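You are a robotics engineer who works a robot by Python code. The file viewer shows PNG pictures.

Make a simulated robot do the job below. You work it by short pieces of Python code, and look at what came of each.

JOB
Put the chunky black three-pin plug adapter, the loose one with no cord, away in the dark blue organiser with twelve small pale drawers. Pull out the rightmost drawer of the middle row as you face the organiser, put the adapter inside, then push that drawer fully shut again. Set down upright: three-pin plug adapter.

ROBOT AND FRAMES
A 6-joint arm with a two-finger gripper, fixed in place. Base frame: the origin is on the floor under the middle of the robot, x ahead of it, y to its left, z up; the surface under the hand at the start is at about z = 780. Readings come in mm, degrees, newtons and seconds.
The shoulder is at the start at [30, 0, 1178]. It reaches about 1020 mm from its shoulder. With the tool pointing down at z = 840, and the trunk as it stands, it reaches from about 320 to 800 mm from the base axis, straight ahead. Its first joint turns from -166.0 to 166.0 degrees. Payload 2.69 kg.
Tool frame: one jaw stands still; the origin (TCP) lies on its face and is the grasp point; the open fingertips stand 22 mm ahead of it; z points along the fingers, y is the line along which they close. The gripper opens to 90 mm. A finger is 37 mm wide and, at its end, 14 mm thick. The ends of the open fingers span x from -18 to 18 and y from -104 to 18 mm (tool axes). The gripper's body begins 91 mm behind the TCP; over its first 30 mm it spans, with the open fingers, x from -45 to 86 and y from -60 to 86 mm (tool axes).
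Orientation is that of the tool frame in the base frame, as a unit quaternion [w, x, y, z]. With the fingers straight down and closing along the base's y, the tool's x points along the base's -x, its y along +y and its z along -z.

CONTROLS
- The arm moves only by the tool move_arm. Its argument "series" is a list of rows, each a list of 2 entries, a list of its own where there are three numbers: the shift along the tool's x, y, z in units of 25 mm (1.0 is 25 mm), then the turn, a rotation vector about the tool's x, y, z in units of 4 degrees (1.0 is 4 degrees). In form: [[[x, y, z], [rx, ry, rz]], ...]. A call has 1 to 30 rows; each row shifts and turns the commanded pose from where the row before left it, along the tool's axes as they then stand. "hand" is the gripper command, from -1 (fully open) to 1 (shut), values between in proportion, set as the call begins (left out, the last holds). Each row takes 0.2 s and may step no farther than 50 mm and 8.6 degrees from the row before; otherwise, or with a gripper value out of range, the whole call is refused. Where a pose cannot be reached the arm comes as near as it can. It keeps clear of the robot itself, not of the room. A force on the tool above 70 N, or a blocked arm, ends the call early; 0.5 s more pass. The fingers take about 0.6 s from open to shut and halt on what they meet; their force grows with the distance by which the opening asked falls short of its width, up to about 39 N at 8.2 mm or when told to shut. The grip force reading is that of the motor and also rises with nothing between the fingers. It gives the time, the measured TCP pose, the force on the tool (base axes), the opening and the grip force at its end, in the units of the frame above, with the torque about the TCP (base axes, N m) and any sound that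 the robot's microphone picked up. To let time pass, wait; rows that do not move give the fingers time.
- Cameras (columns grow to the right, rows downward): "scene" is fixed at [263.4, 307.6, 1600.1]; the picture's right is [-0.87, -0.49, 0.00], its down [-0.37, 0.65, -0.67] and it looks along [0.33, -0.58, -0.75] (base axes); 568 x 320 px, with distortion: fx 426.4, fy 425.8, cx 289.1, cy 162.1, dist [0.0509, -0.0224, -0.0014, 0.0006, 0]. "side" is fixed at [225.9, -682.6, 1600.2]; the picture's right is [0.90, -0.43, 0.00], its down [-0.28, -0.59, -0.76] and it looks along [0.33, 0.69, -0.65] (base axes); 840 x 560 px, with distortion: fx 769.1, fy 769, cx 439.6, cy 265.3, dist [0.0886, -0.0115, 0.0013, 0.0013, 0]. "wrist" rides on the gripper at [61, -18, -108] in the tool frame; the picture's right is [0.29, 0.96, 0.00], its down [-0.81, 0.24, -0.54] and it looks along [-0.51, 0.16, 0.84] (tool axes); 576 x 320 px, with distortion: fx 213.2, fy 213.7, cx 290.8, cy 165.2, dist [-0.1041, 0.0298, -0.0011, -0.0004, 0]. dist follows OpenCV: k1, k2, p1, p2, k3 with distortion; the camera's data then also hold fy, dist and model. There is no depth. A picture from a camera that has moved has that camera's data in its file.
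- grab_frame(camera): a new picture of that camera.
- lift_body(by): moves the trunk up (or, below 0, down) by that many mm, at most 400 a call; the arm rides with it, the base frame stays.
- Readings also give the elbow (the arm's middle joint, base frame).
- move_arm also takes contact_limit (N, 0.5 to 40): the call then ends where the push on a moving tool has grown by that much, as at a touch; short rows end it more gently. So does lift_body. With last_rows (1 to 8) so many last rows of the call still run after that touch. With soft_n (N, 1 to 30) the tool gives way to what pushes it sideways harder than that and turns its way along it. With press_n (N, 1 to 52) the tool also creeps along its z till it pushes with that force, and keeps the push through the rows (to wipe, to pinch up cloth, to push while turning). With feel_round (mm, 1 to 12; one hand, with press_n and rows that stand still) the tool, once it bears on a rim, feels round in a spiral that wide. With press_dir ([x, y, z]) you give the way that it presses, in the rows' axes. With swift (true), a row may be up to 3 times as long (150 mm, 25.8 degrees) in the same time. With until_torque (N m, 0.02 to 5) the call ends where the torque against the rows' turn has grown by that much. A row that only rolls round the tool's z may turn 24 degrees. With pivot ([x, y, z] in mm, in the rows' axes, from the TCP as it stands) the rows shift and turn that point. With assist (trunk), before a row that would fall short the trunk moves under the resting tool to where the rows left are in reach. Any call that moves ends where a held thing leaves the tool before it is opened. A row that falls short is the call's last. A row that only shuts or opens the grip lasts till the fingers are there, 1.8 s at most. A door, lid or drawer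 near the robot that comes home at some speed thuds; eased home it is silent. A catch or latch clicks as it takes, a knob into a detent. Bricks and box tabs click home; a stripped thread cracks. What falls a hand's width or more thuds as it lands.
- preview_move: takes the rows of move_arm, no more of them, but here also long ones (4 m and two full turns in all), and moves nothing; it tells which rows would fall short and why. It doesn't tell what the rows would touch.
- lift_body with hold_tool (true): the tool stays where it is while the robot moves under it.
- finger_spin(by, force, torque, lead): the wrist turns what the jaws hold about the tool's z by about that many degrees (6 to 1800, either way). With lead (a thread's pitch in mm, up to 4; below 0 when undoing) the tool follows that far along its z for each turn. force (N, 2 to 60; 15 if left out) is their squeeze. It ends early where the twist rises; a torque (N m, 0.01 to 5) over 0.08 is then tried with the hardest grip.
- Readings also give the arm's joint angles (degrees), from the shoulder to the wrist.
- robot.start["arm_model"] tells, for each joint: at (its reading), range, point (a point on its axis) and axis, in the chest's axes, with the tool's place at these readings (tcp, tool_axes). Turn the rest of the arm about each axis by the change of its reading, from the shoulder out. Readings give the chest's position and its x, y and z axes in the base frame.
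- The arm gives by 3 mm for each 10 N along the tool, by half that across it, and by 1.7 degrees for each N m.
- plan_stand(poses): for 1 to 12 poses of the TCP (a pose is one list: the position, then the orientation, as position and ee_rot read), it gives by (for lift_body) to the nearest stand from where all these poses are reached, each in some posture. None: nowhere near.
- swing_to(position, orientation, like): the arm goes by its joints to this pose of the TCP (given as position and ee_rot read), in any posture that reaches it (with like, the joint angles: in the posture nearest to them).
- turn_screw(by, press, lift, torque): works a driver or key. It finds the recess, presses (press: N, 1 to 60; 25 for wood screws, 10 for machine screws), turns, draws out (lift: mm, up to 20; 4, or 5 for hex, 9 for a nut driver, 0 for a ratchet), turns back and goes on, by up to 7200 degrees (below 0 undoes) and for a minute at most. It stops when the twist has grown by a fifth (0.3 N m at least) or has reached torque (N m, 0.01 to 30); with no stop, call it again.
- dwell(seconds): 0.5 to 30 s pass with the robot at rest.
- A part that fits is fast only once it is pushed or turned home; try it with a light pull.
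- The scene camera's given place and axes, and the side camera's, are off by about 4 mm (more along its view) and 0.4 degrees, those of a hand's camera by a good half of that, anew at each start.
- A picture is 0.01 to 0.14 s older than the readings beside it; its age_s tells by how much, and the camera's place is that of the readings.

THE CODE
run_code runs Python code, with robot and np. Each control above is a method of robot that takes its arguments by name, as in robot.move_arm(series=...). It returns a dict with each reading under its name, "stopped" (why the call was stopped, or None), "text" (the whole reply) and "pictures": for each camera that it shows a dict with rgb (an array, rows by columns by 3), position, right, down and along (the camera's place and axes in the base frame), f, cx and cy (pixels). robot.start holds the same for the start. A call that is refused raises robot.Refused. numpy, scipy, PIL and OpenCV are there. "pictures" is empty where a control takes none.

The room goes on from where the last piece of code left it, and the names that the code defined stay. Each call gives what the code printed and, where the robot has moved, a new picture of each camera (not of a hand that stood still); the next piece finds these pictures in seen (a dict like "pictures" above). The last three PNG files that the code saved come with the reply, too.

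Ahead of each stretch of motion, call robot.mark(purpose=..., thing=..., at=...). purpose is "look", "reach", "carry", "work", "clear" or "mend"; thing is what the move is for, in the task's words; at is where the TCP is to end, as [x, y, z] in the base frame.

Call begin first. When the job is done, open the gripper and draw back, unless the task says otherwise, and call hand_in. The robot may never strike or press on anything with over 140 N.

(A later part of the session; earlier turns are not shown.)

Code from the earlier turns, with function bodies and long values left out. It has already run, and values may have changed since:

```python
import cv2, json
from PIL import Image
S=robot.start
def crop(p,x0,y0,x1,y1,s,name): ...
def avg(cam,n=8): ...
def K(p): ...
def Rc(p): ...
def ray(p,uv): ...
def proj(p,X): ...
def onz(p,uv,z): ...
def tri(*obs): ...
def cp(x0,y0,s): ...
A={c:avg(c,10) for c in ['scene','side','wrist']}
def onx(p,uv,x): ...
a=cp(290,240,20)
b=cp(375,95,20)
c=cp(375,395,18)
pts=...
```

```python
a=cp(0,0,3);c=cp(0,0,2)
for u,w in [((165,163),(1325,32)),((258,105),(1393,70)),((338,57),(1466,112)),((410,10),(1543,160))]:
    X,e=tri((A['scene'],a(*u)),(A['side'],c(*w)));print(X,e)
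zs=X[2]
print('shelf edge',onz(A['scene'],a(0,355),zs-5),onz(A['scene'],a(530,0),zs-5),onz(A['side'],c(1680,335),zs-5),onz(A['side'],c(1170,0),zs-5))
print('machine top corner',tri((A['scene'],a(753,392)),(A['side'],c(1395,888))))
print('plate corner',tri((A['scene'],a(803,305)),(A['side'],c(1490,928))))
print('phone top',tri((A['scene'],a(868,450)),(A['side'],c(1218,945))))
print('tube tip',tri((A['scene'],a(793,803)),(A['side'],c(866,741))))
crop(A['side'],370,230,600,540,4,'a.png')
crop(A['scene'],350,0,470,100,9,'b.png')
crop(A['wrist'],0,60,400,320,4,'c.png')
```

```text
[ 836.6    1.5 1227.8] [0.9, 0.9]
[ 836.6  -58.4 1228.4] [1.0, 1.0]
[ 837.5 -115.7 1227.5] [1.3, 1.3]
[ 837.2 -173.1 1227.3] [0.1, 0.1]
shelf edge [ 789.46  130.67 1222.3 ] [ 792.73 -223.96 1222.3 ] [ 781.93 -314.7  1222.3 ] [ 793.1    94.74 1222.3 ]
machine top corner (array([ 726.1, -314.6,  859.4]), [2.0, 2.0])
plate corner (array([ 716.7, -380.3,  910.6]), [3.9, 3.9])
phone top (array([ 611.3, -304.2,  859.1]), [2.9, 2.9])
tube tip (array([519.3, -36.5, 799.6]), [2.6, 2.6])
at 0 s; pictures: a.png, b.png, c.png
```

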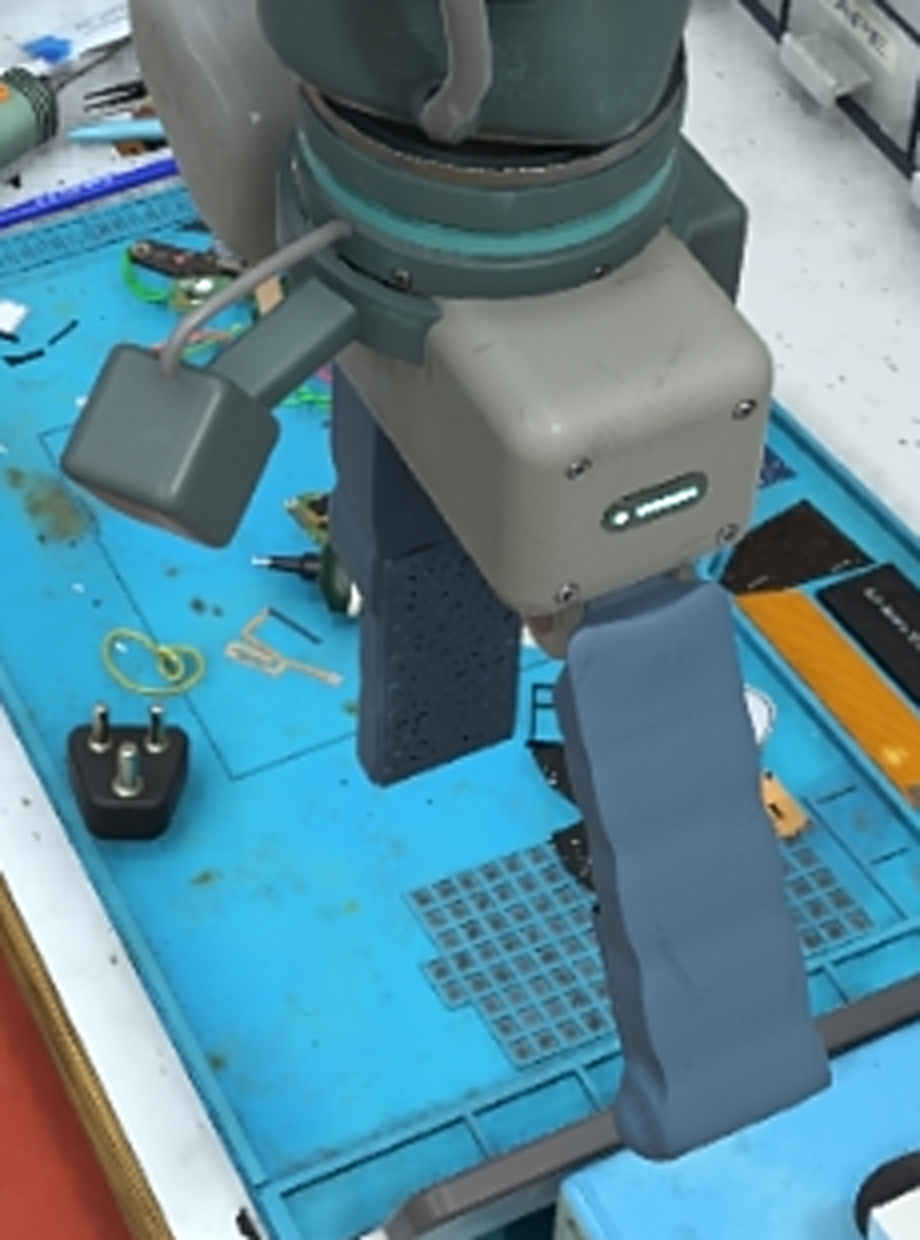

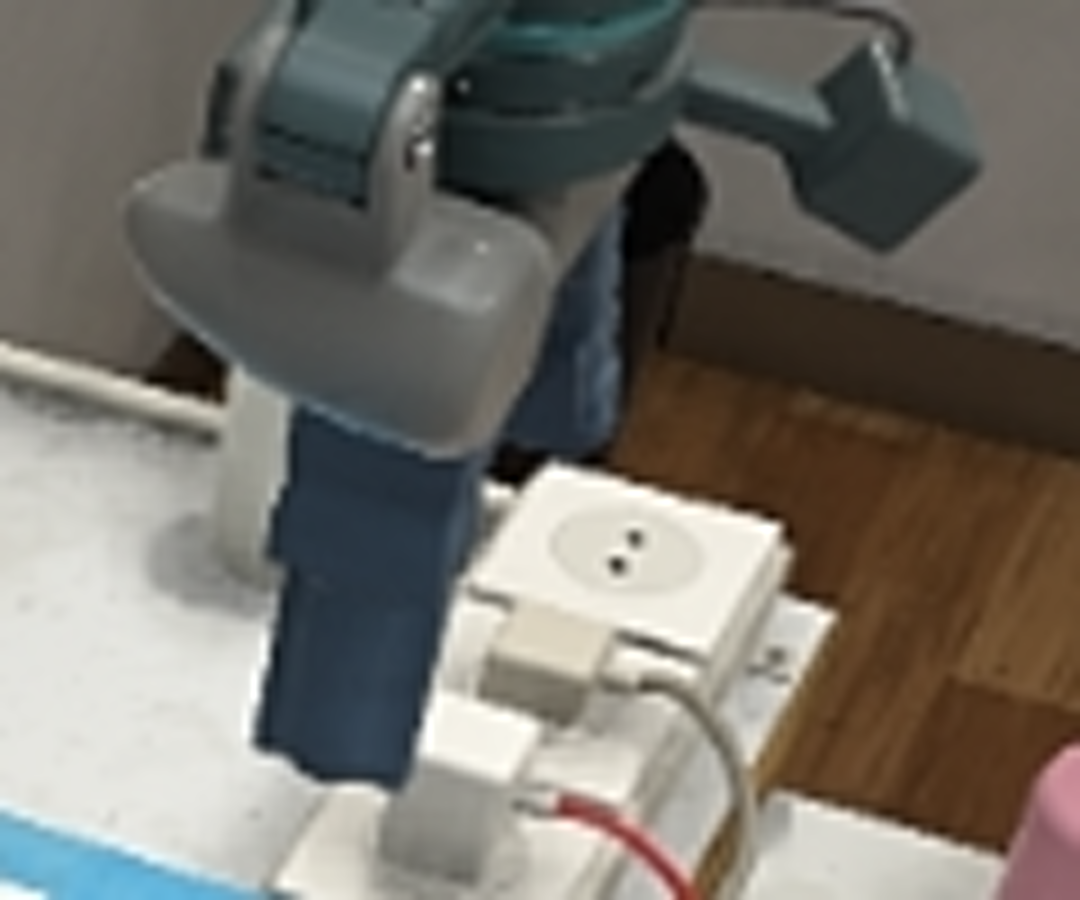

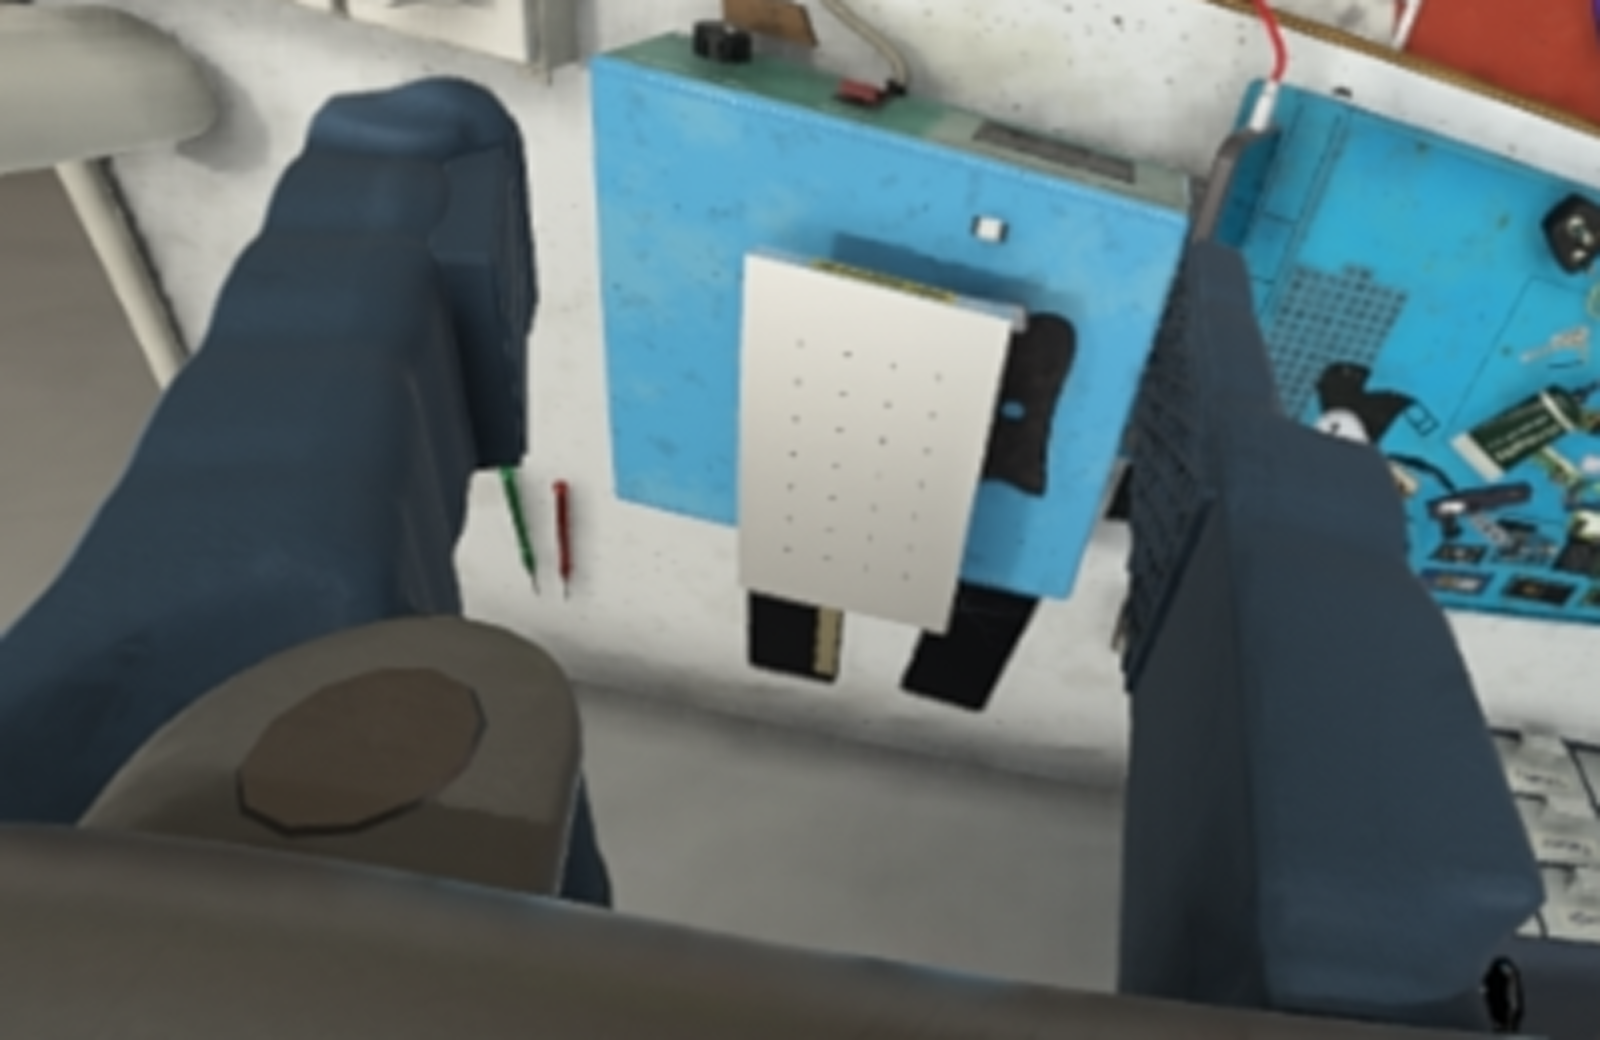

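```python
from scipy.spatial.transform import Rotation as Rot, Slerp
def q2R(q): return Rot.from_quat([q[1],q[2],q[3],q[0]]).as_matrix()
def R2q(R): q=Rot.from_matrix(R).as_quat(); return [q[3],q[0],q[1],q[2]]
def rect(p,O,U,V,ur,vr,s,name=None,grid=10):
    us=np.arange(ur[0],ur[1],1/s);vs=np.arange(vr[0],vr[1],1/s)
    uu,vv=np.meshgrid(us,vs)
    X=np.array(O,float)+uu[...,None]*np.array(U,float)+vv[...,None]*np.array(V,float)
    c=(X-p['position'])@Rc(p).T
    x=c[...,0]/c[...,2];y=c[...,1]/c[...,2];r2=x*x+y*y;k1,k2,p1,p2,k3=p['dist']
    f=1+k1*r2+k2*r2*r2
    u=(x*f+2*p1*x*y+p2*(r2+2*x*x))*p['f']+p['cx'];v=(y*f+p1*(r2+2*y*y)+2*p2*x*y)*p['fy']+p['cy']
    u[c[...,2]<=0]=-99
    im=cv2.remap(p['rgb'],u.astype(np.float32),v.astype(np.float32),cv2.INTER_CUBIC)
    if grid:
        ov=im.copy()
        for g in range(int(np.ceil(ur[0]/grid))*grid,int(ur[1]),grid):
            xx=int((g-ur[0])*s);cv2.line(ov,(xx,0),(xx,im.shape[0]),(255,255,0),1)
        for g in range(int(np.ceil(vr[0]/grid))*grid,int(vr[1]),grid):
            yy=int((g-vr[0])*s);cv2.line(ov,(0,yy),(im.shape[1],yy),(255,255,0),1)
        im=cv2.addWeighted(im,.7,ov,.3,0)
        for g in range(int(np.ceil(ur[0]/grid))*grid,int(ur[1]),grid):
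            cv2.putText(im,str(g),(int((g-ur[0])*s)+2,12),0,.4,(255,0,0),1)
        for g in range(int(np.ceil(vr[0]/grid))*grid,int(vr[1]),grid):
            cv2.putText(im,str(g),(2,int((g-vr[0])*s)-2),0,.4,(255,0,0),1)
    if name: Image.fromarray(im).save(name)
    return im
def gam(p,g=.6):
    q=dict(p);q['rgb']=(255*(p['rgb']/255.)**g).astype(np.uint8);return q
T0=np.array(S['position']);R0=q2R(S['ee_rot'])
rect(gam(A['wrist']),T0+18.5*R0[:,0],R0[:,1],R0[:,2],(-120,50),(-100,40),7,'a.png')
rect(gam(A['side']),T0+18.5*R0[:,0],R0[:,1],R0[:,2],(-120,50),(-100,40),7,'b.png')
rect(gam(A['scene']),T0+14*R0[:,1],R0[:,0],R0[:,2],(-50,50),(-100,40),7,'c.png')
```

```text
at 0 s; pictures: a.png, b.png, c.png
```

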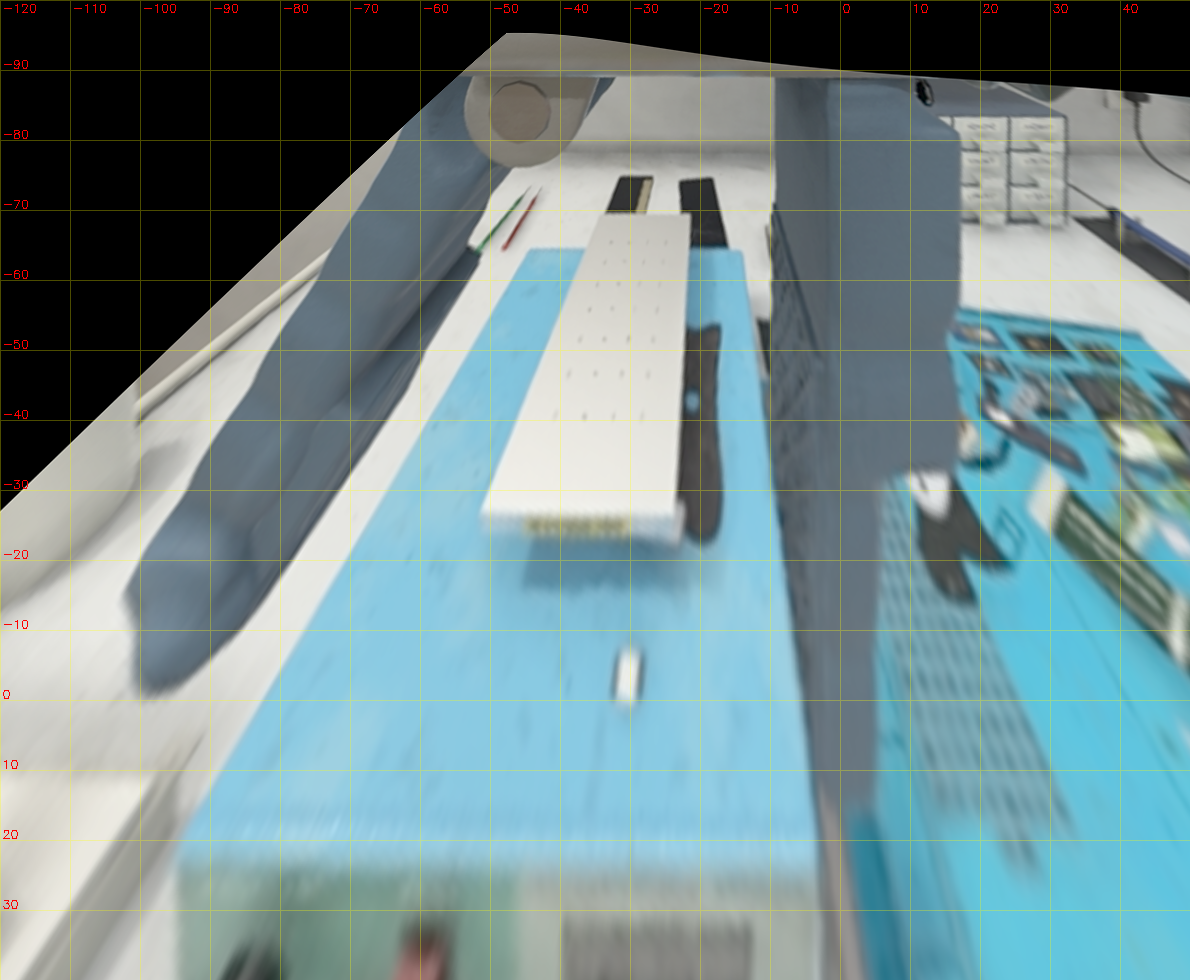

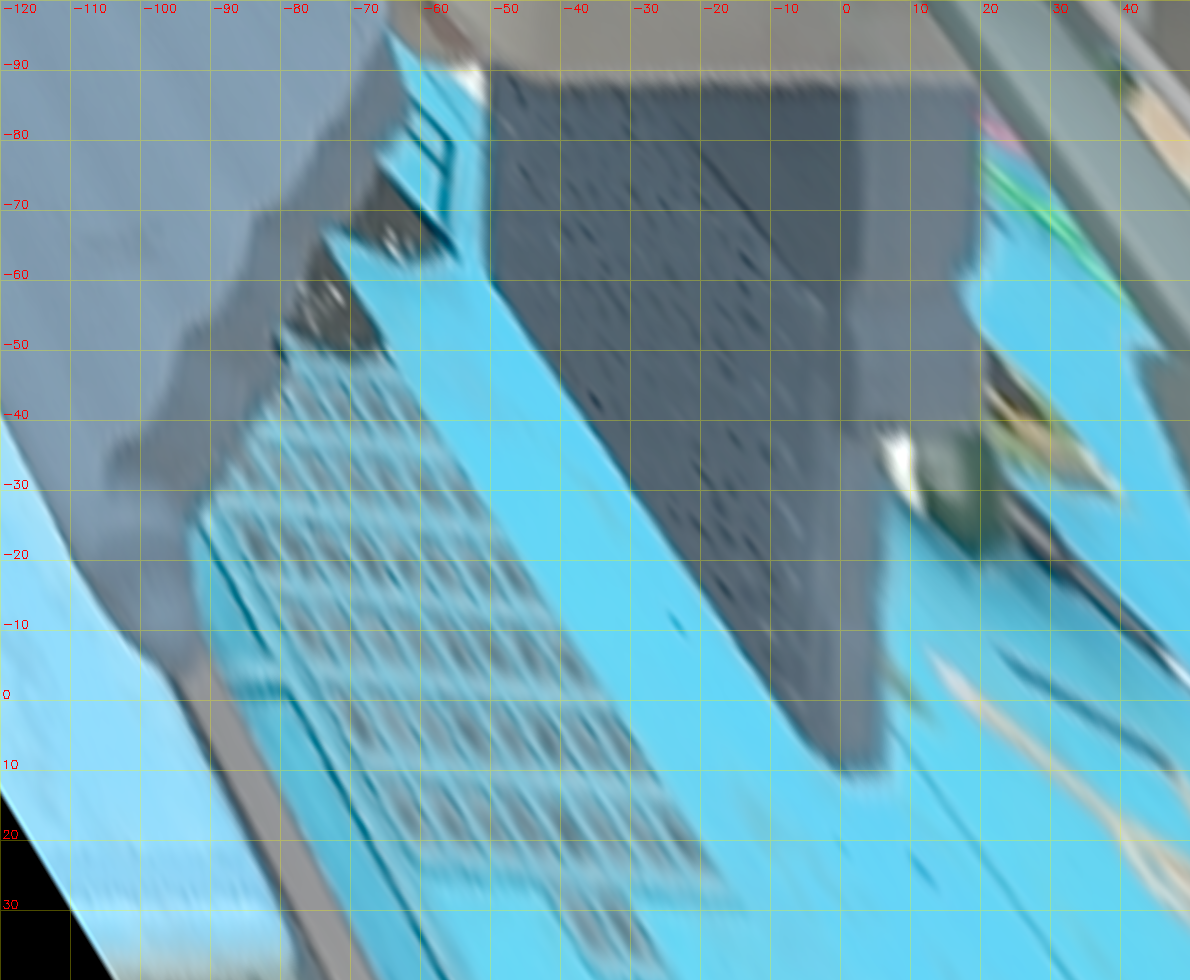

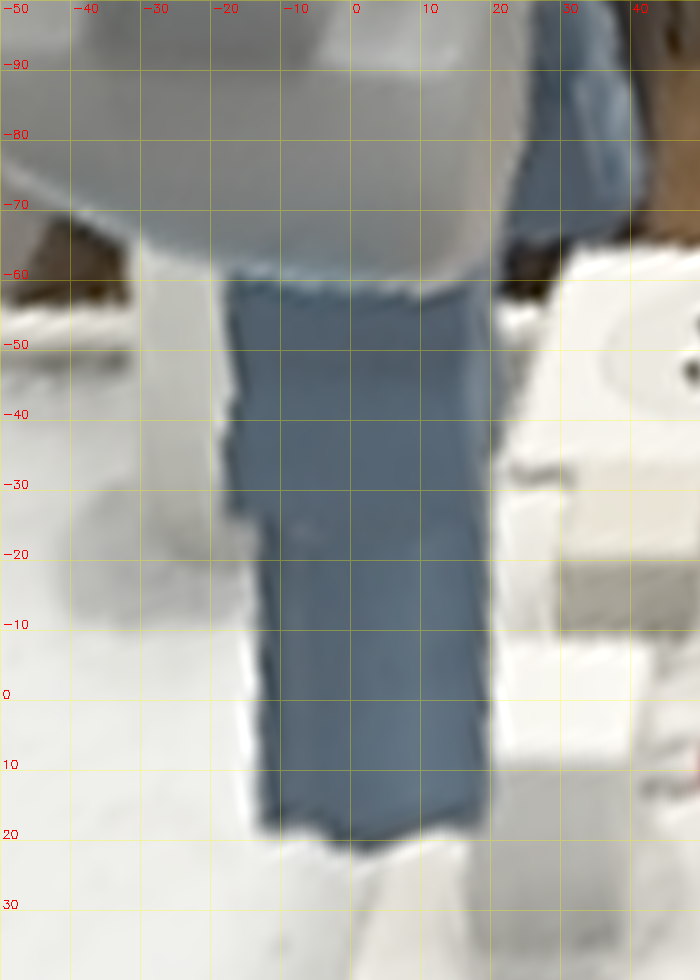

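```python
from scipy.optimize import least_squares
M=S['arm_model'];CP=np.array(S['chest position']);CA=np.array(S['chest axes']).T
def fk(q,extra=False):
    R=np.eye(3);t=np.zeros(3);pts=[]
    for i in range(7):
        ax=np.array(M['axis'][i]);p=np.array(M['point'][i]);pts.append(CP+CA@(R@p+t))
        if np.linalg.norm(ax)<.5: continue
        Ri=Rot.from_rotvec(ax/np.linalg.norm(ax)*np.radians(q[i]-M['at'][i])).as_matrix()
        t=t+R@(p-Ri@p);R=R@Ri
    P=CP+CA@(R@np.array(M['tcp'])+t);RR=CA@R@np.array(M['tool_axes']).T
    return (P,RR,pts) if extra else (P,RR)
idx=[0,1,3,4,5,6]
def ik(P,R,q0):
    q0=np.array(q0,float)
    def f(x):
        q=q0.copy();q[idx]=x;p,r=fk(q)
        return np.r_[p-P,Rot.from_matrix(r@R.T).as_rotvec()*300,(x-q0[idx])*.002]
    s=least_squares(f,q0[idx]);q=q0.copy();q[idx]=s.x;return q,np.linalg.norm(s.fun[:6])
def RT(th,yaw=0):
    t=np.radians(th);R=np.array([[-np.cos(t),0,-np.sin(t)],[0,1,0],[np.sin(t),0,-np.cos(t)]]).T
    return Rot.from_euler('z',yaw,degrees=True).as_matrix()@R
print(fk(S['joint angles']))
qn=[6,60,0,70,0,20,-6]
for th in [20,25,30,35,55,65]:
    for x in [822,722]:
        print(th,x,*ik(np.array([x,-69,868.]),RT(th),qn))
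for th in [15,20,25]:
    for P,yaw in [((452,-85,810),-23.5),((452,-85,880),-23.5),((780,-65,935),0),((780,-65,875),0)]:
        print(th,P,*ik(np.array(P,float),RT(th,yaw),qn))
```

```text
(array([ 420.07, -346.53, 1123.91]), array([[-1.,  0.,  0.],
       [ 0.,  1., -0.],
       [-0., -0., -1.]]))
20 822 [ 5.54 68.86  0.   58.53  3.49 32.76 -8.15] 4.7153543783815103e-05
20 722 [  6.44  56.5    0.    86.98   7.63  16.78 -13.37] 5.718669209644448e-05
25 822 [  5.69  66.74   0.    64.73   5.97  23.76 -10.63] 2.839745479145277e-05
25 722 [  6.65  55.57   0.    91.12  18.41   8.92 -24.24] 0.00024666317893592597
30 822 [  5.85  65.25   0.    69.98  11.21  15.19 -15.91] 7.854995920293191e-05
30 722 [  6.85  55.05   0.    94.82 -95.22  -3.43  89.28] 0.004387138700684449
35 822 [  6.    64.3    0.    74.44  28.33   7.27 -33.07] 0.0004824793241196864
35 722 [  7.07  54.95   0.    98.06 -27.55  -8.78  21.46] 0.00036288746615248087
55 822 [  6.58  65.17   0.    85.77 -12.27 -26.27   7.24] 8.335068431484334e-05
55 722 [  7.89  58.57   0.   106.41 -10.06 -40.15   3.17] 9.78335437215173e-05
65 822 [  6.82  67.95   0.    87.81  -9.46 -40.98   4.27] 8.729815443211268e-05
65 722 [  8.23  62.46   0.   107.61  -9.11 -55.18   1.73] 0.00010914447992936692
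15 (452, -85, 810) [  9.38  48.99   0.   131.15  13.98 -15.13   0.13] 8.957299557067373e-05
15 (452, -85, 880) [  9.38  37.65   0.   134.3   29.11  -7.45 -15.26] 0.00027890385658489253
15 (780, -65, 935) [ 5.39 58.64  0.   67.81  2.22 38.65 -6.95] 3.079764203742843e-05
15 (780, -65, 875) [ 5.39 64.14  0.   66.63  2.46 34.32 -7.24] 2.9408812614368858e-05
20 (452, -85, 810) [  8.59  49.78   0.   133.78  12.76 -23.45   2.3 ] 0.0001020358393834426
20 (452, -85, 880) [  8.59  37.99   0.   137.23  19.32 -15.41  -4.63] 9.838524039736137e-05
20 (780, -65, 935) [ 5.54 56.45  0.   73.61  3.77 30.09 -8.49] 1.4713527746285091e-05
20 (780, -65, 875) [ 5.54 62.13  0.   72.35  4.37 25.68 -9.16] 1.6428000749428076e-05
25 (452, -85, 810) [  7.74  51.08   0.   136.08  12.51 -31.94   3.67] 0.00011430528021994246
25 (452, -85, 880) [  7.74  38.85   0.   139.89  16.51 -23.79  -0.84] 0.00010397638397294182
25 (780, -65, 935) [  5.71  54.76   0.    78.76   6.52  21.72 -11.24] 3.329270276728872e-05
25 (780, -65, 875) [  5.71  60.64   0.    77.36   8.14  17.27 -12.96] 5.094403035713727e-05
at 0 s; pictures: none, as the robot has not moved
```

```python
last=S
def pose(r=None):
    r=r or last; return np.array(r['position'],float),q2R(r['ee_rot'])
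def rows_from(P,R,poses):
    rows=[]
    for p,r in poses:
        rows.append([(R.T@(p-P)/25).tolist(),(np.degrees(Rot.from_matrix(R.T@r).as_rotvec())/4).tolist()]);P,R=p,r
    return rows
def ease(n):
    v=np.sin(np.pi*(np.arange(n)+.5)/n)**.8; return np.cumsum(v)/v.sum()
def line(P,R,P1,R1,n):
    sl=Slerp([0,1],Rot.from_matrix([R,R1]))
    return [(P+(np.array(P1,float)-P)*s,sl(min(s,1)).as_matrix()) for s in ease(n)]
def show(r):
    global last; last=r; print(r['text'])
def go(P1,R1,n,frm=None,**kw):
    P,R=frm or pose(); rows=rows_from(P,R,line(P,R,P1,R1,n))
    r=robot.move_arm(series=rows,**kw); show(r); return r
def hand(w): return 1-2*w/90
RH=RT(25,0)
P,R=pose();rows=rows_from(P,R,line(P,R,[780,-67,872],RH,18))
pv=robot.preview_move(series=rows);print(pv['text'])
```

```text
every row is in reach
at 0 s; pictures: scene, wrist, side
```

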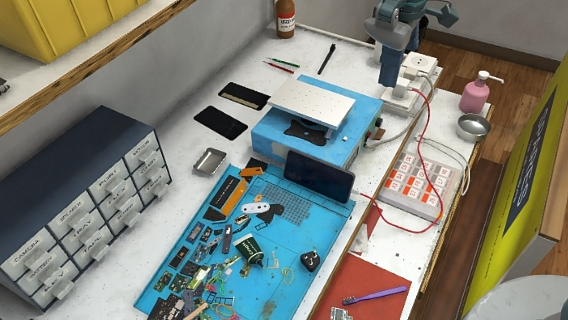

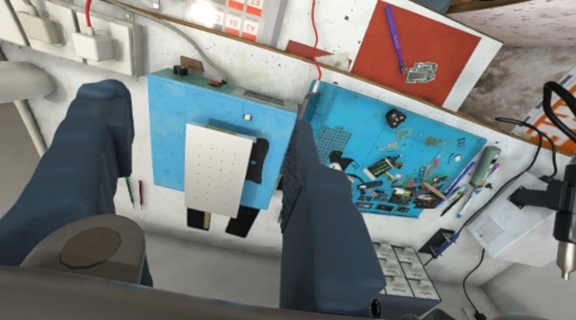

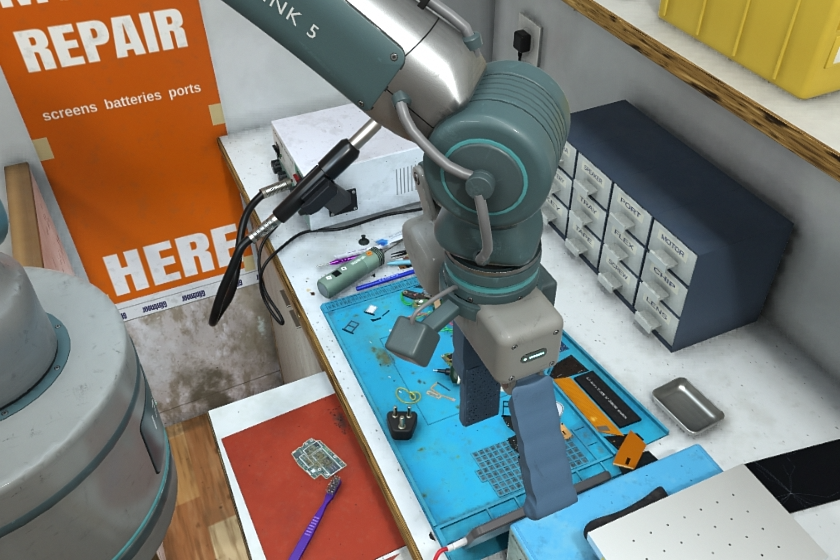

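```python
robot.mark(purpose='reach',thing='rightmost drawer of the middle row',at=[821,-68,864])
r=go([780,-67,870],RH,18,hand=hand(56))
B={c:avg(c,6) for c in ['scene','side','wrist']}
crop(B['wrist'],100,60,460,320,4,'a.png')
crop(B['side'],540,190,720,370,6,'b.png')
crop(B['scene'],110,100,240,220,9,'c.png')
```

```text
t: 4.7
position: [778.6, -65.9, 874.4]
ee_rot: [0.215, -0.002, 0.977, 0.001]
force: [0.8, -0.3, 0.0]
moment: [0.02, 0.02, 0.01]
grip_width: 56.2
grasp_force: 0.1
joint angles: [5.9, 59.9, 0.0, 78.7, 9.0, 16.7, -14.1]
elbow: [397.6, -37.9, 1347.6]
joints allow a turn about the tool's z of: [180.0, -160.0]
trunk travel left (down, up): [-247.0, 293.0]
chest position: [5.2, -0.5, 1178.0]
chest axes: [[1.0, 0.0, -0.004], [0.0, 1.0, 0.0004], [0.004, -0.0004, 1.0]]
at 5 s; pictures: scene, wrist, side, a.png, b.png, c.png
```

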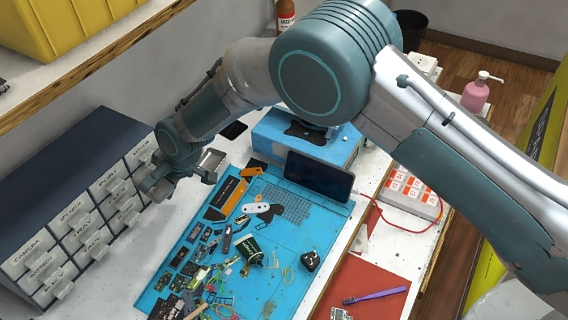

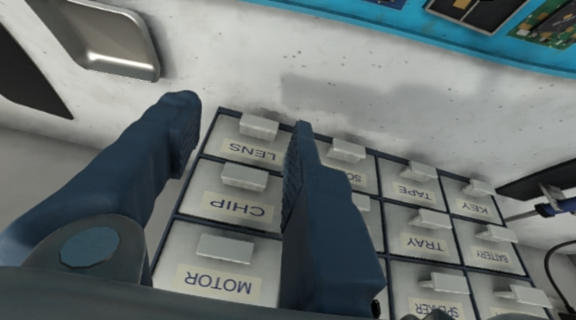

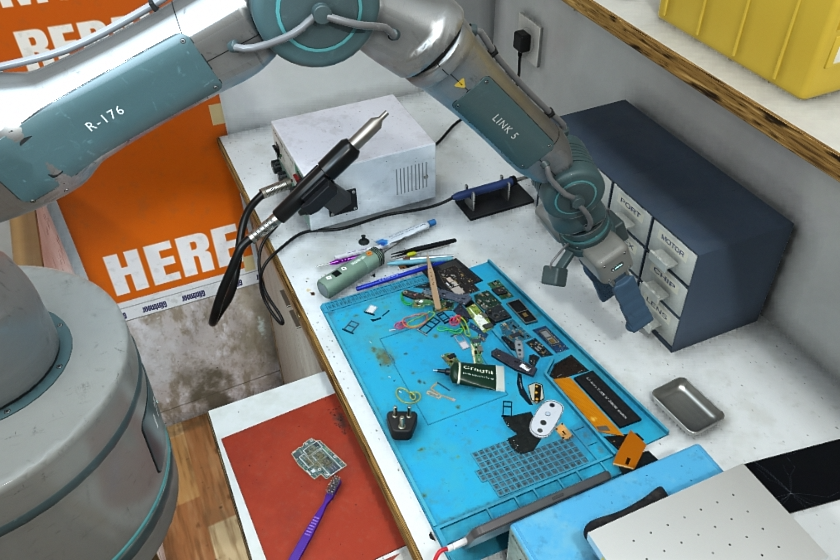

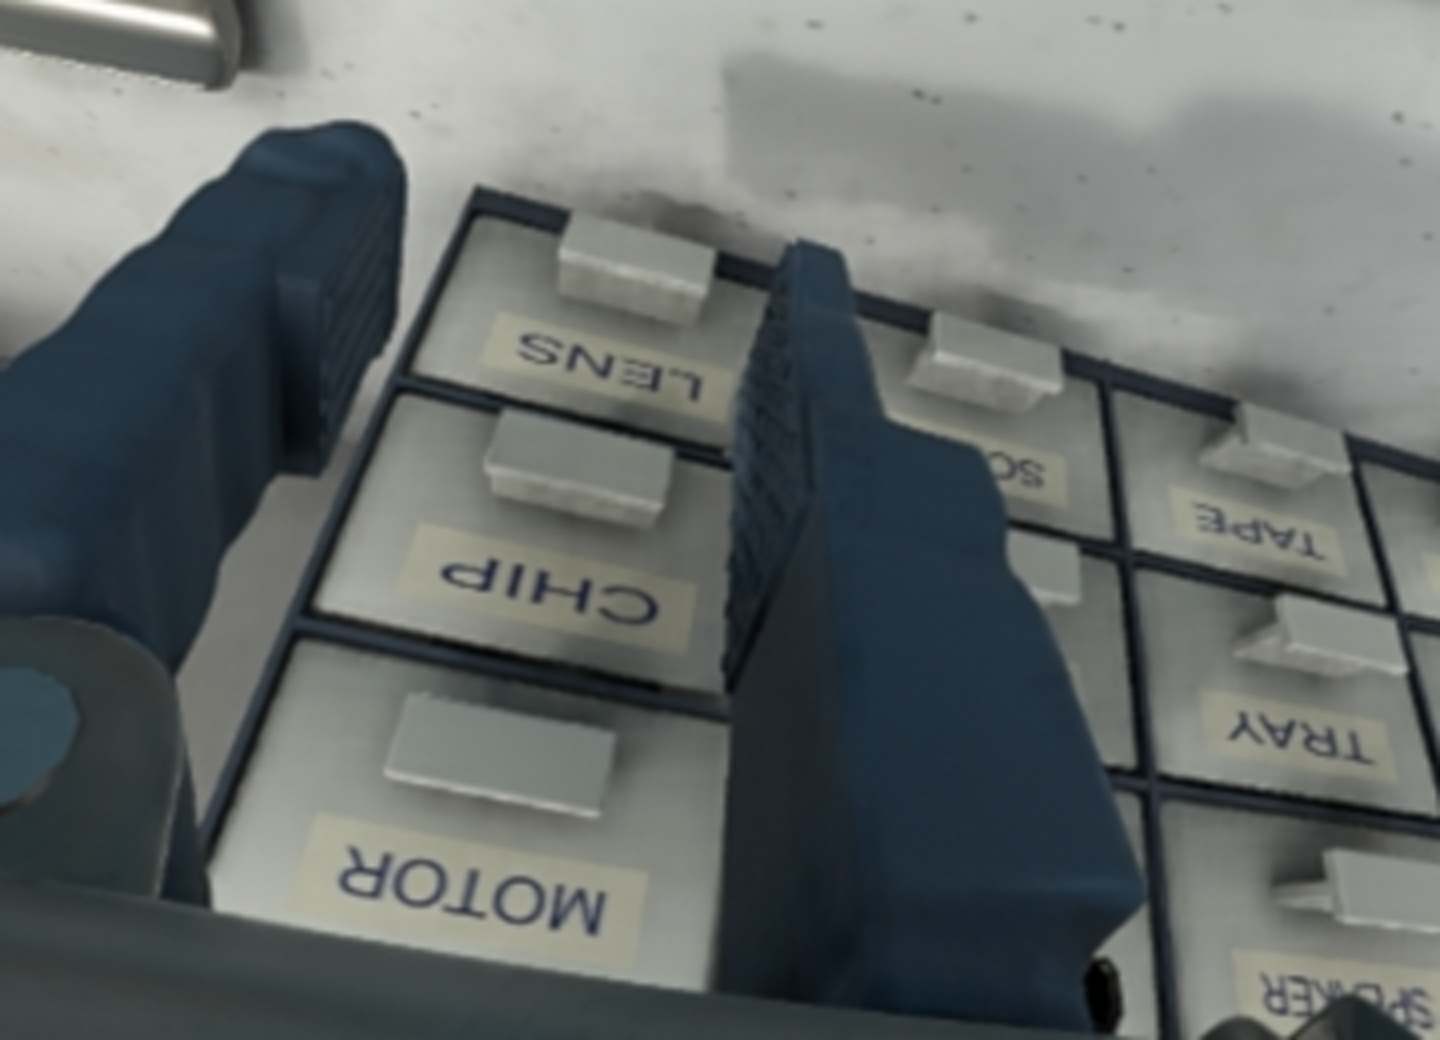

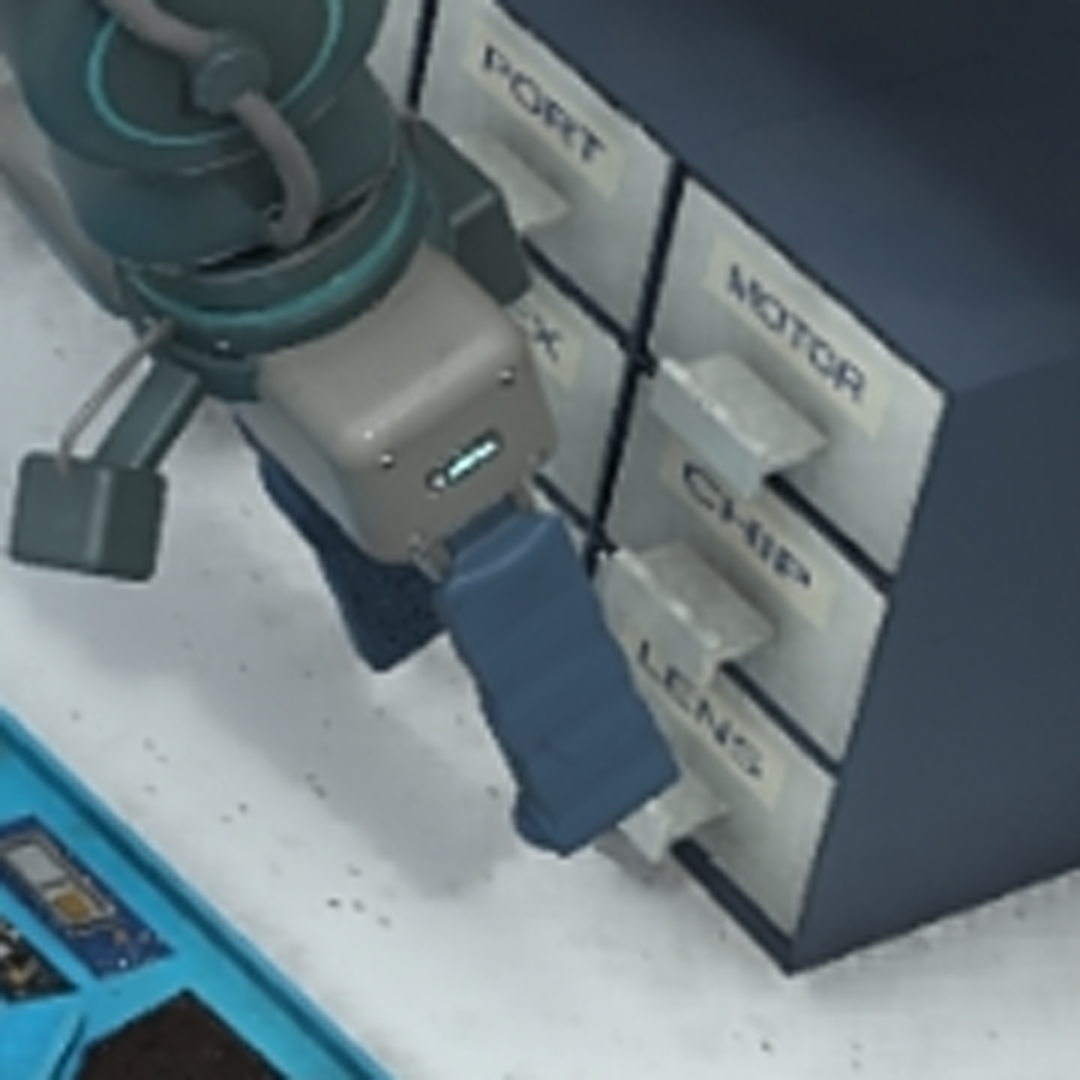

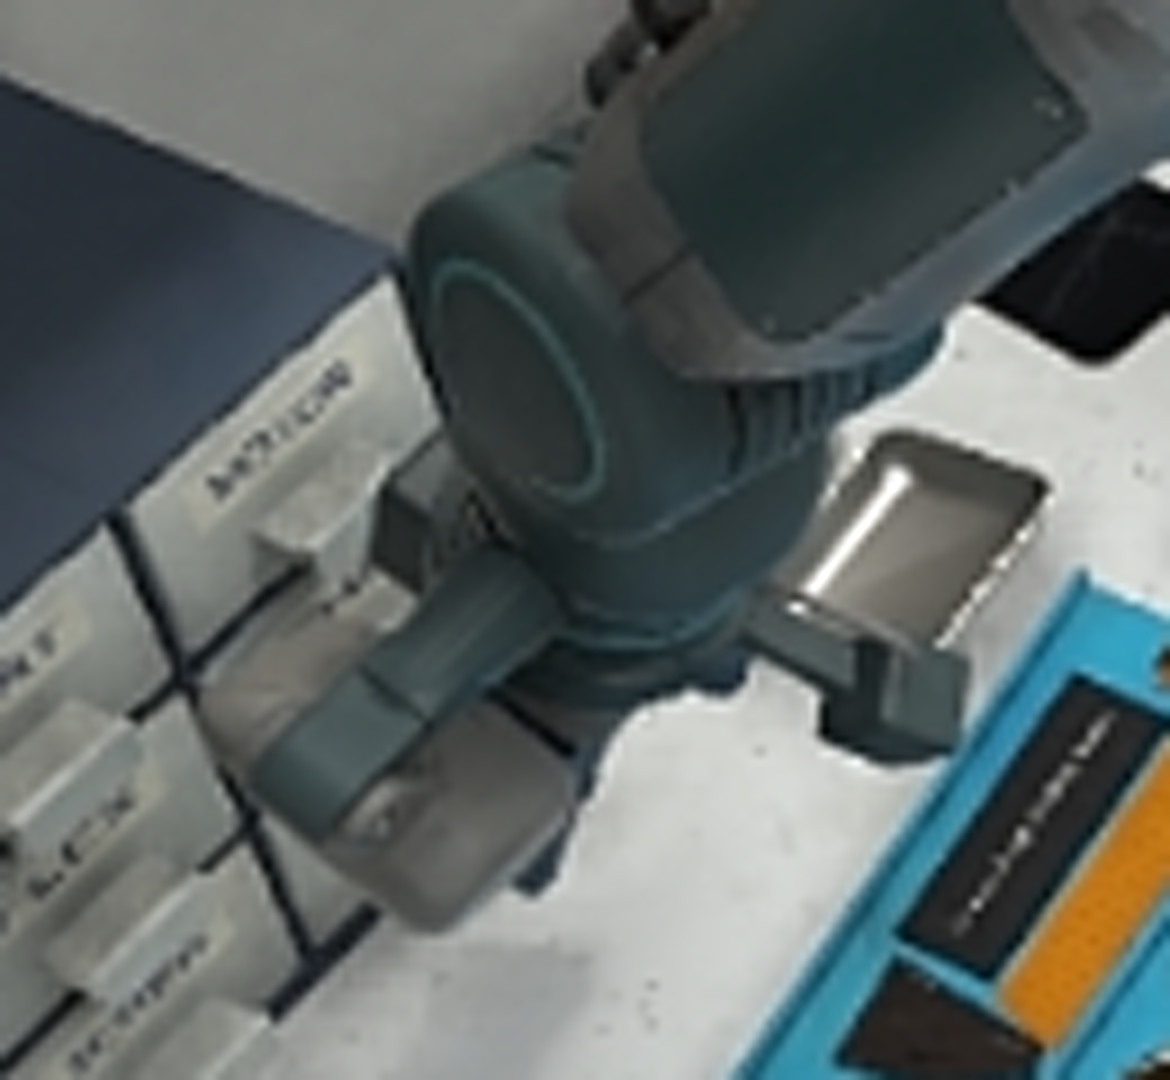

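```python
wa=cp(100,60,4);sa=cp(610,205,8);sb=cp(110,120,12);sc=cp(540,190,6);sd=cp(110,100,9)
a1=cp(290,240,20);b1=cp(375,95,20);c1=cp(375,395,18);a3=cp(0,0,3);c2=cp(0,0,2);w0=cp(350,225,10);b5=cp(0,90,5);a4=cp(520,90,4)
CAM={'scene':A['scene'],'side':A['side'],'w0':A['wrist'],'w1':B['wrist']}
OBS={
'CHIP tl':{'side':sa(243,617),'scene':sb(495,698),'w1':wa(662,511)},
'CHIP tr':{'side':sa(393,742),'scene':sb(625,578),'w1':wa(484,461)},
'MOTOR tl':{'side':sa(320,362),'scene':sb(415,492),'w1':wa(601,815)},
'MOTOR tr':{'side':sa(455,485),'scene':sb(550,370),'w1':wa(384,773)},
'LENS tl':{'side':sa(208,850),'scene':sb(570,900),'w1':wa(707,292)},
'LENS tr':{'side':sa(330,978),'scene':sb(688,775),'w1':wa(558,250)},
'LENS bl':{'side':sa(195,905),'scene':sb(588,935),'w1':wa(717,249)},
'LENS br':{'side':sa(315,1032),'scene':sb(705,815),'w1':wa(572,210)},
'right1':{'side':sa(628,665),'scene':sb(598,330),'w1':wa(300,624)},
'right2':{'side':sa(558,905),'scene':sb(668,535),'w1':wa(400,380)},
'botright':{'side':sa(493,1180),'scene':sb(748,735),'w1':wa(475,184)},
'x2a':{'side':a4(349,485),'scene':b5(485,582),'w1':wa(1150,788),'w0':None},
'x2b':{'side':a4(331,605),'scene':b5(533,663),'w1':wa(1124,555)},
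'x1a':{'side':a4(212,357),'scene':b5(293,760),'w0':w0(565,540)},
'x1b':{'side':a4(197,477),'scene':b5(355,838),'w1':wa(1400,620),'w0':w0(492,372)},
'speckT':{'side':sc(333,903),'w1':wa(918,94)},
'speckT2':{'side':sc(243,807),'w1':wa(1120,27)},
'speckT3':{'side':sc(215,817),'w1':wa(1092,20)},
'machine':{'scene':a3(753,392),'side':c2(1395,888),'w0':a3(803,629)},
'plate':{'scene':a3(803,305),'side':c2(1490,928),'w0':a3(710,654)},
'matc':{'scene':a3(400,915),'w0':a3(1256,653)},
'matc2':{'side':c2(640,610),'w0':a3(1461,416)},
}
del OBS['speckT2'],OBS['speckT3']
for n,u,v,w in pts[:9]: OBS[n]={'scene':a1(*u),'w0':b1(*v),'side':c1(*w)}
def adj(p,e):
    q=dict(p);R=Rc(p);R2=Rot.from_rotvec(np.radians(e[3:6])).as_matrix()@R
    q['position']=np.array(p['position'])+R.T@e[:3];q['right'],q['down'],q['along']=R2;return q
def BA(table=('speckT','speck1','speck2','botright')):
    names=list(OBS);X0=np.array([tri(*[(CAM[c],uv) for c,uv in OBS[n].items() if uv is not None])[0] for n in names])
    def f(x):
        cams={c:adj(p,x[0:6] if c=='scene' else x[6:12] if c=='side' else x[12:18]) for c,p in CAM.items()}
        X=x[19:].reshape(-1,3);res=[]
        for n,P in zip(names,X):
            for c,uv in OBS[n].items():
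                if uv is not None: res+=list((proj(cams[c],P)[0]-uv)/.5)
        for n,P in zip(names,X):
            if n in table: res.append((P[2]-x[18])/.5)
        sg=np.array([3,3,5,.3,.3,.3]);res+=list(x[:6]/sg)+list(x[6:12]/sg)+list(x[12:18]/(sg*.55))+[(x[18]-780)/2]
        return np.array(res)
    s=least_squares(f,np.r_[np.zeros(18),780,X0.ravel()],loss='soft_l1')
    print('cost',s.cost,'scene',s.x[:6],'side',s.x[6:12],'wrist',s.x[12:18],'table',s.x[18])
    PX=dict(zip(names,s.x[19:].reshape(-1,3)))
    return {'scene':s.x[:6],'side':s.x[6:12],'wrist':s.x[12:18]},PX
E,PX=BA()
for n in PX: print(n,PX[n],{c:(proj(adj(CAM[c],E[c if c in E else 'wrist']),PX[n])[0]-uv).round(1).tolist() for c,uv in OBS[n].items() if uv is not None})
W=adj(B['wrist'],E['wrist']);P,R=pose()
print(R.T@(W['position']-P))
rect(gam(W),P+16*R[:,0],R[:,1],R[:,2],(-100,40),(-100,40),7,'a.png')
rect(W,(830,0,0),(0,-1,0),(0,0,-1),(20,150),(-960,-780),6,'b.png')
```

```text
cost 62.44722412163797 scene [ 0.79 -2.42  2.56 -0.12  0.01 -0.21] side [-1.27  1.83 -1.55  0.21  0.04  0.28] wrist [ 1.21  0.26 -4.53  0.19 -0.09 -0.19] table 780.0064280303366
CHIP tl [824.35 -73.62 874.12] {'side': [0.4, -1.1], 'scene': [1.3, 0.4], 'w1': [0.0, -0.1]}
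CHIP tr [ 829.15 -109.28  870.25] {'side': [-0.0, 0.2], 'scene': [-0.0, 0.1], 'w1': [0.0, 0.1]}
MOTOR tl [828.09 -73.39 929.29] {'side': [0.1, -0.3], 'scene': [0.2, 0.3], 'w1': [-0.0, -0.0]}
MOTOR tr [ 828.47 -108.83  929.12] {'side': [0.0, -0.1], 'scene': [0.2, -0.2], 'w1': [0.0, -0.1]}
LENS tl [828.85 -73.33 813.38] {'side': [0.0, -0.2], 'scene': [-0.1, -0.3], 'w1': [0.0, -0.2]}
LENS tr [ 829.02 -109.04  812.86] {'side': [0.1, 0.0], 'scene': [0.2, -0.3], 'w1': [0.2, -0.0]}
LENS bl [828.57 -73.37 799.59] {'side': [-0.1, -0.2], 'scene': [-0.2, 0.4], 'w1': [-0.3, -0.1]}
LENS br [ 828.68 -109.14  799.63] {'side': [0.1, -0.1], 'scene': [0.1, -0.1], 'w1': [0.1, -0.1]}
right1 [ 848.63 -135.91  903.53] {'side': [0.1, -0.2], 'scene': [0.0, 0.2], 'w1': [-0.0, -0.1]}
right2 [ 848.5 -136.   845.8] {'side': [-0.2, 0.8], 'scene': [-0.1, 0.0], 'w1': [0.0, 0.3]}
botright [ 848.81 -138.97  780.24] {'side': [0.1, 0.3], 'scene': [-0.2, 0.1], 'w1': [0.1, -0.1]}
x2a [849.16  50.25 903.71] {'side': [0.4, 0.3], 'scene': [-0.1, -0.3], 'w1': [0.4, -0.0]}
x2b [849.99  49.91 844.66] {'side': [-0.1, 0.9], 'scene': [-0.3, -0.2], 'w1': [0.1, 0.2]}
x1a [848.42 144.   904.26] {'side': [0.2, -0.0], 'scene': [-0.0, -0.1], 'w0': [0.5, -0.5]}
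x1b [848.44 143.48 845.62] {'side': [-0.1, -0.0], 'scene': [-0.1, -0.1], 'w1': [-0.1, 0.1], 'w0': [0.1, -0.9]}
speckT [784.04 -40.15 779.79] {'side': [-1.5, -18.7], 'w1': [-0.6, 0.0]}
machine [ 724.92 -318.05  859.84] {'scene': [0.1, 0.5], 'side': [-0.0, -0.1], 'w0': [-0.7, 0.2]}
plate [ 717.94 -383.01  910.92] {'scene': [-1.5, -0.2], 'side': [-0.3, 0.1], 'w0': [-0.5, -0.0]}
matc [703.75 146.6  789.39] {'scene': [0.2, 0.2], 'w0': [-0.1, 0.4]}
matc2 [421.61 160.64 785.75] {'side': [-0.1, 0.3], 'w0': [0.1, 0.6]}
big base [ 440.8  -113.77  804.24] {'scene': [-0.0, -0.0], 'w0': [-0.1, 0.2], 'side': [-0.2, 0.0]}
big tip [ 441.71 -113.82  822.45] {'scene': [-0.0, -0.1], 'w0': [0.2, 0.1], 'side': [-0.0, 0.2]}
L base [439.12 -94.56 804.02] {'scene': [-0.2, -0.1], 'w0': [0.0, 0.1], 'side': [-0.1, 0.1]}
L tip [440.29 -94.84 822.1 ] {'scene': [0.1, 0.0], 'w0': [0.2, 0.1], 'side': [0.1, 0.1]}
R base [ 455.7  -101.96  803.26] {'scene': [0.0, -0.0], 'w0': [0.1, 0.1], 'side': [0.0, 0.1]}
R tip [ 456.86 -101.88  821.27] {'scene': [0.1, 0.0], 'w0': [0.2, 0.1], 'side': [0.1, 0.1]}
speck1 [415.19 -88.13 779.94] {'scene': [0.1, -0.1], 'w0': [-0.2, -0.1], 'side': [-0.1, -0.2]}
speck2 [ 413.28 -102.24  780.07] {'scene': [0.1, 0.2], 'w0': [0.1, 0.1], 'side': [0.1, 0.1]}
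matcorner [ 479.   -110.42  782.47] {'scene': [0.0, 0.1], 'w0': [-0.1, -0.5], 'side': [0.1, -0.2]}
[  62.57  -18.36 -109.8 ]
at 5 s; pictures: a.png, b.png
```

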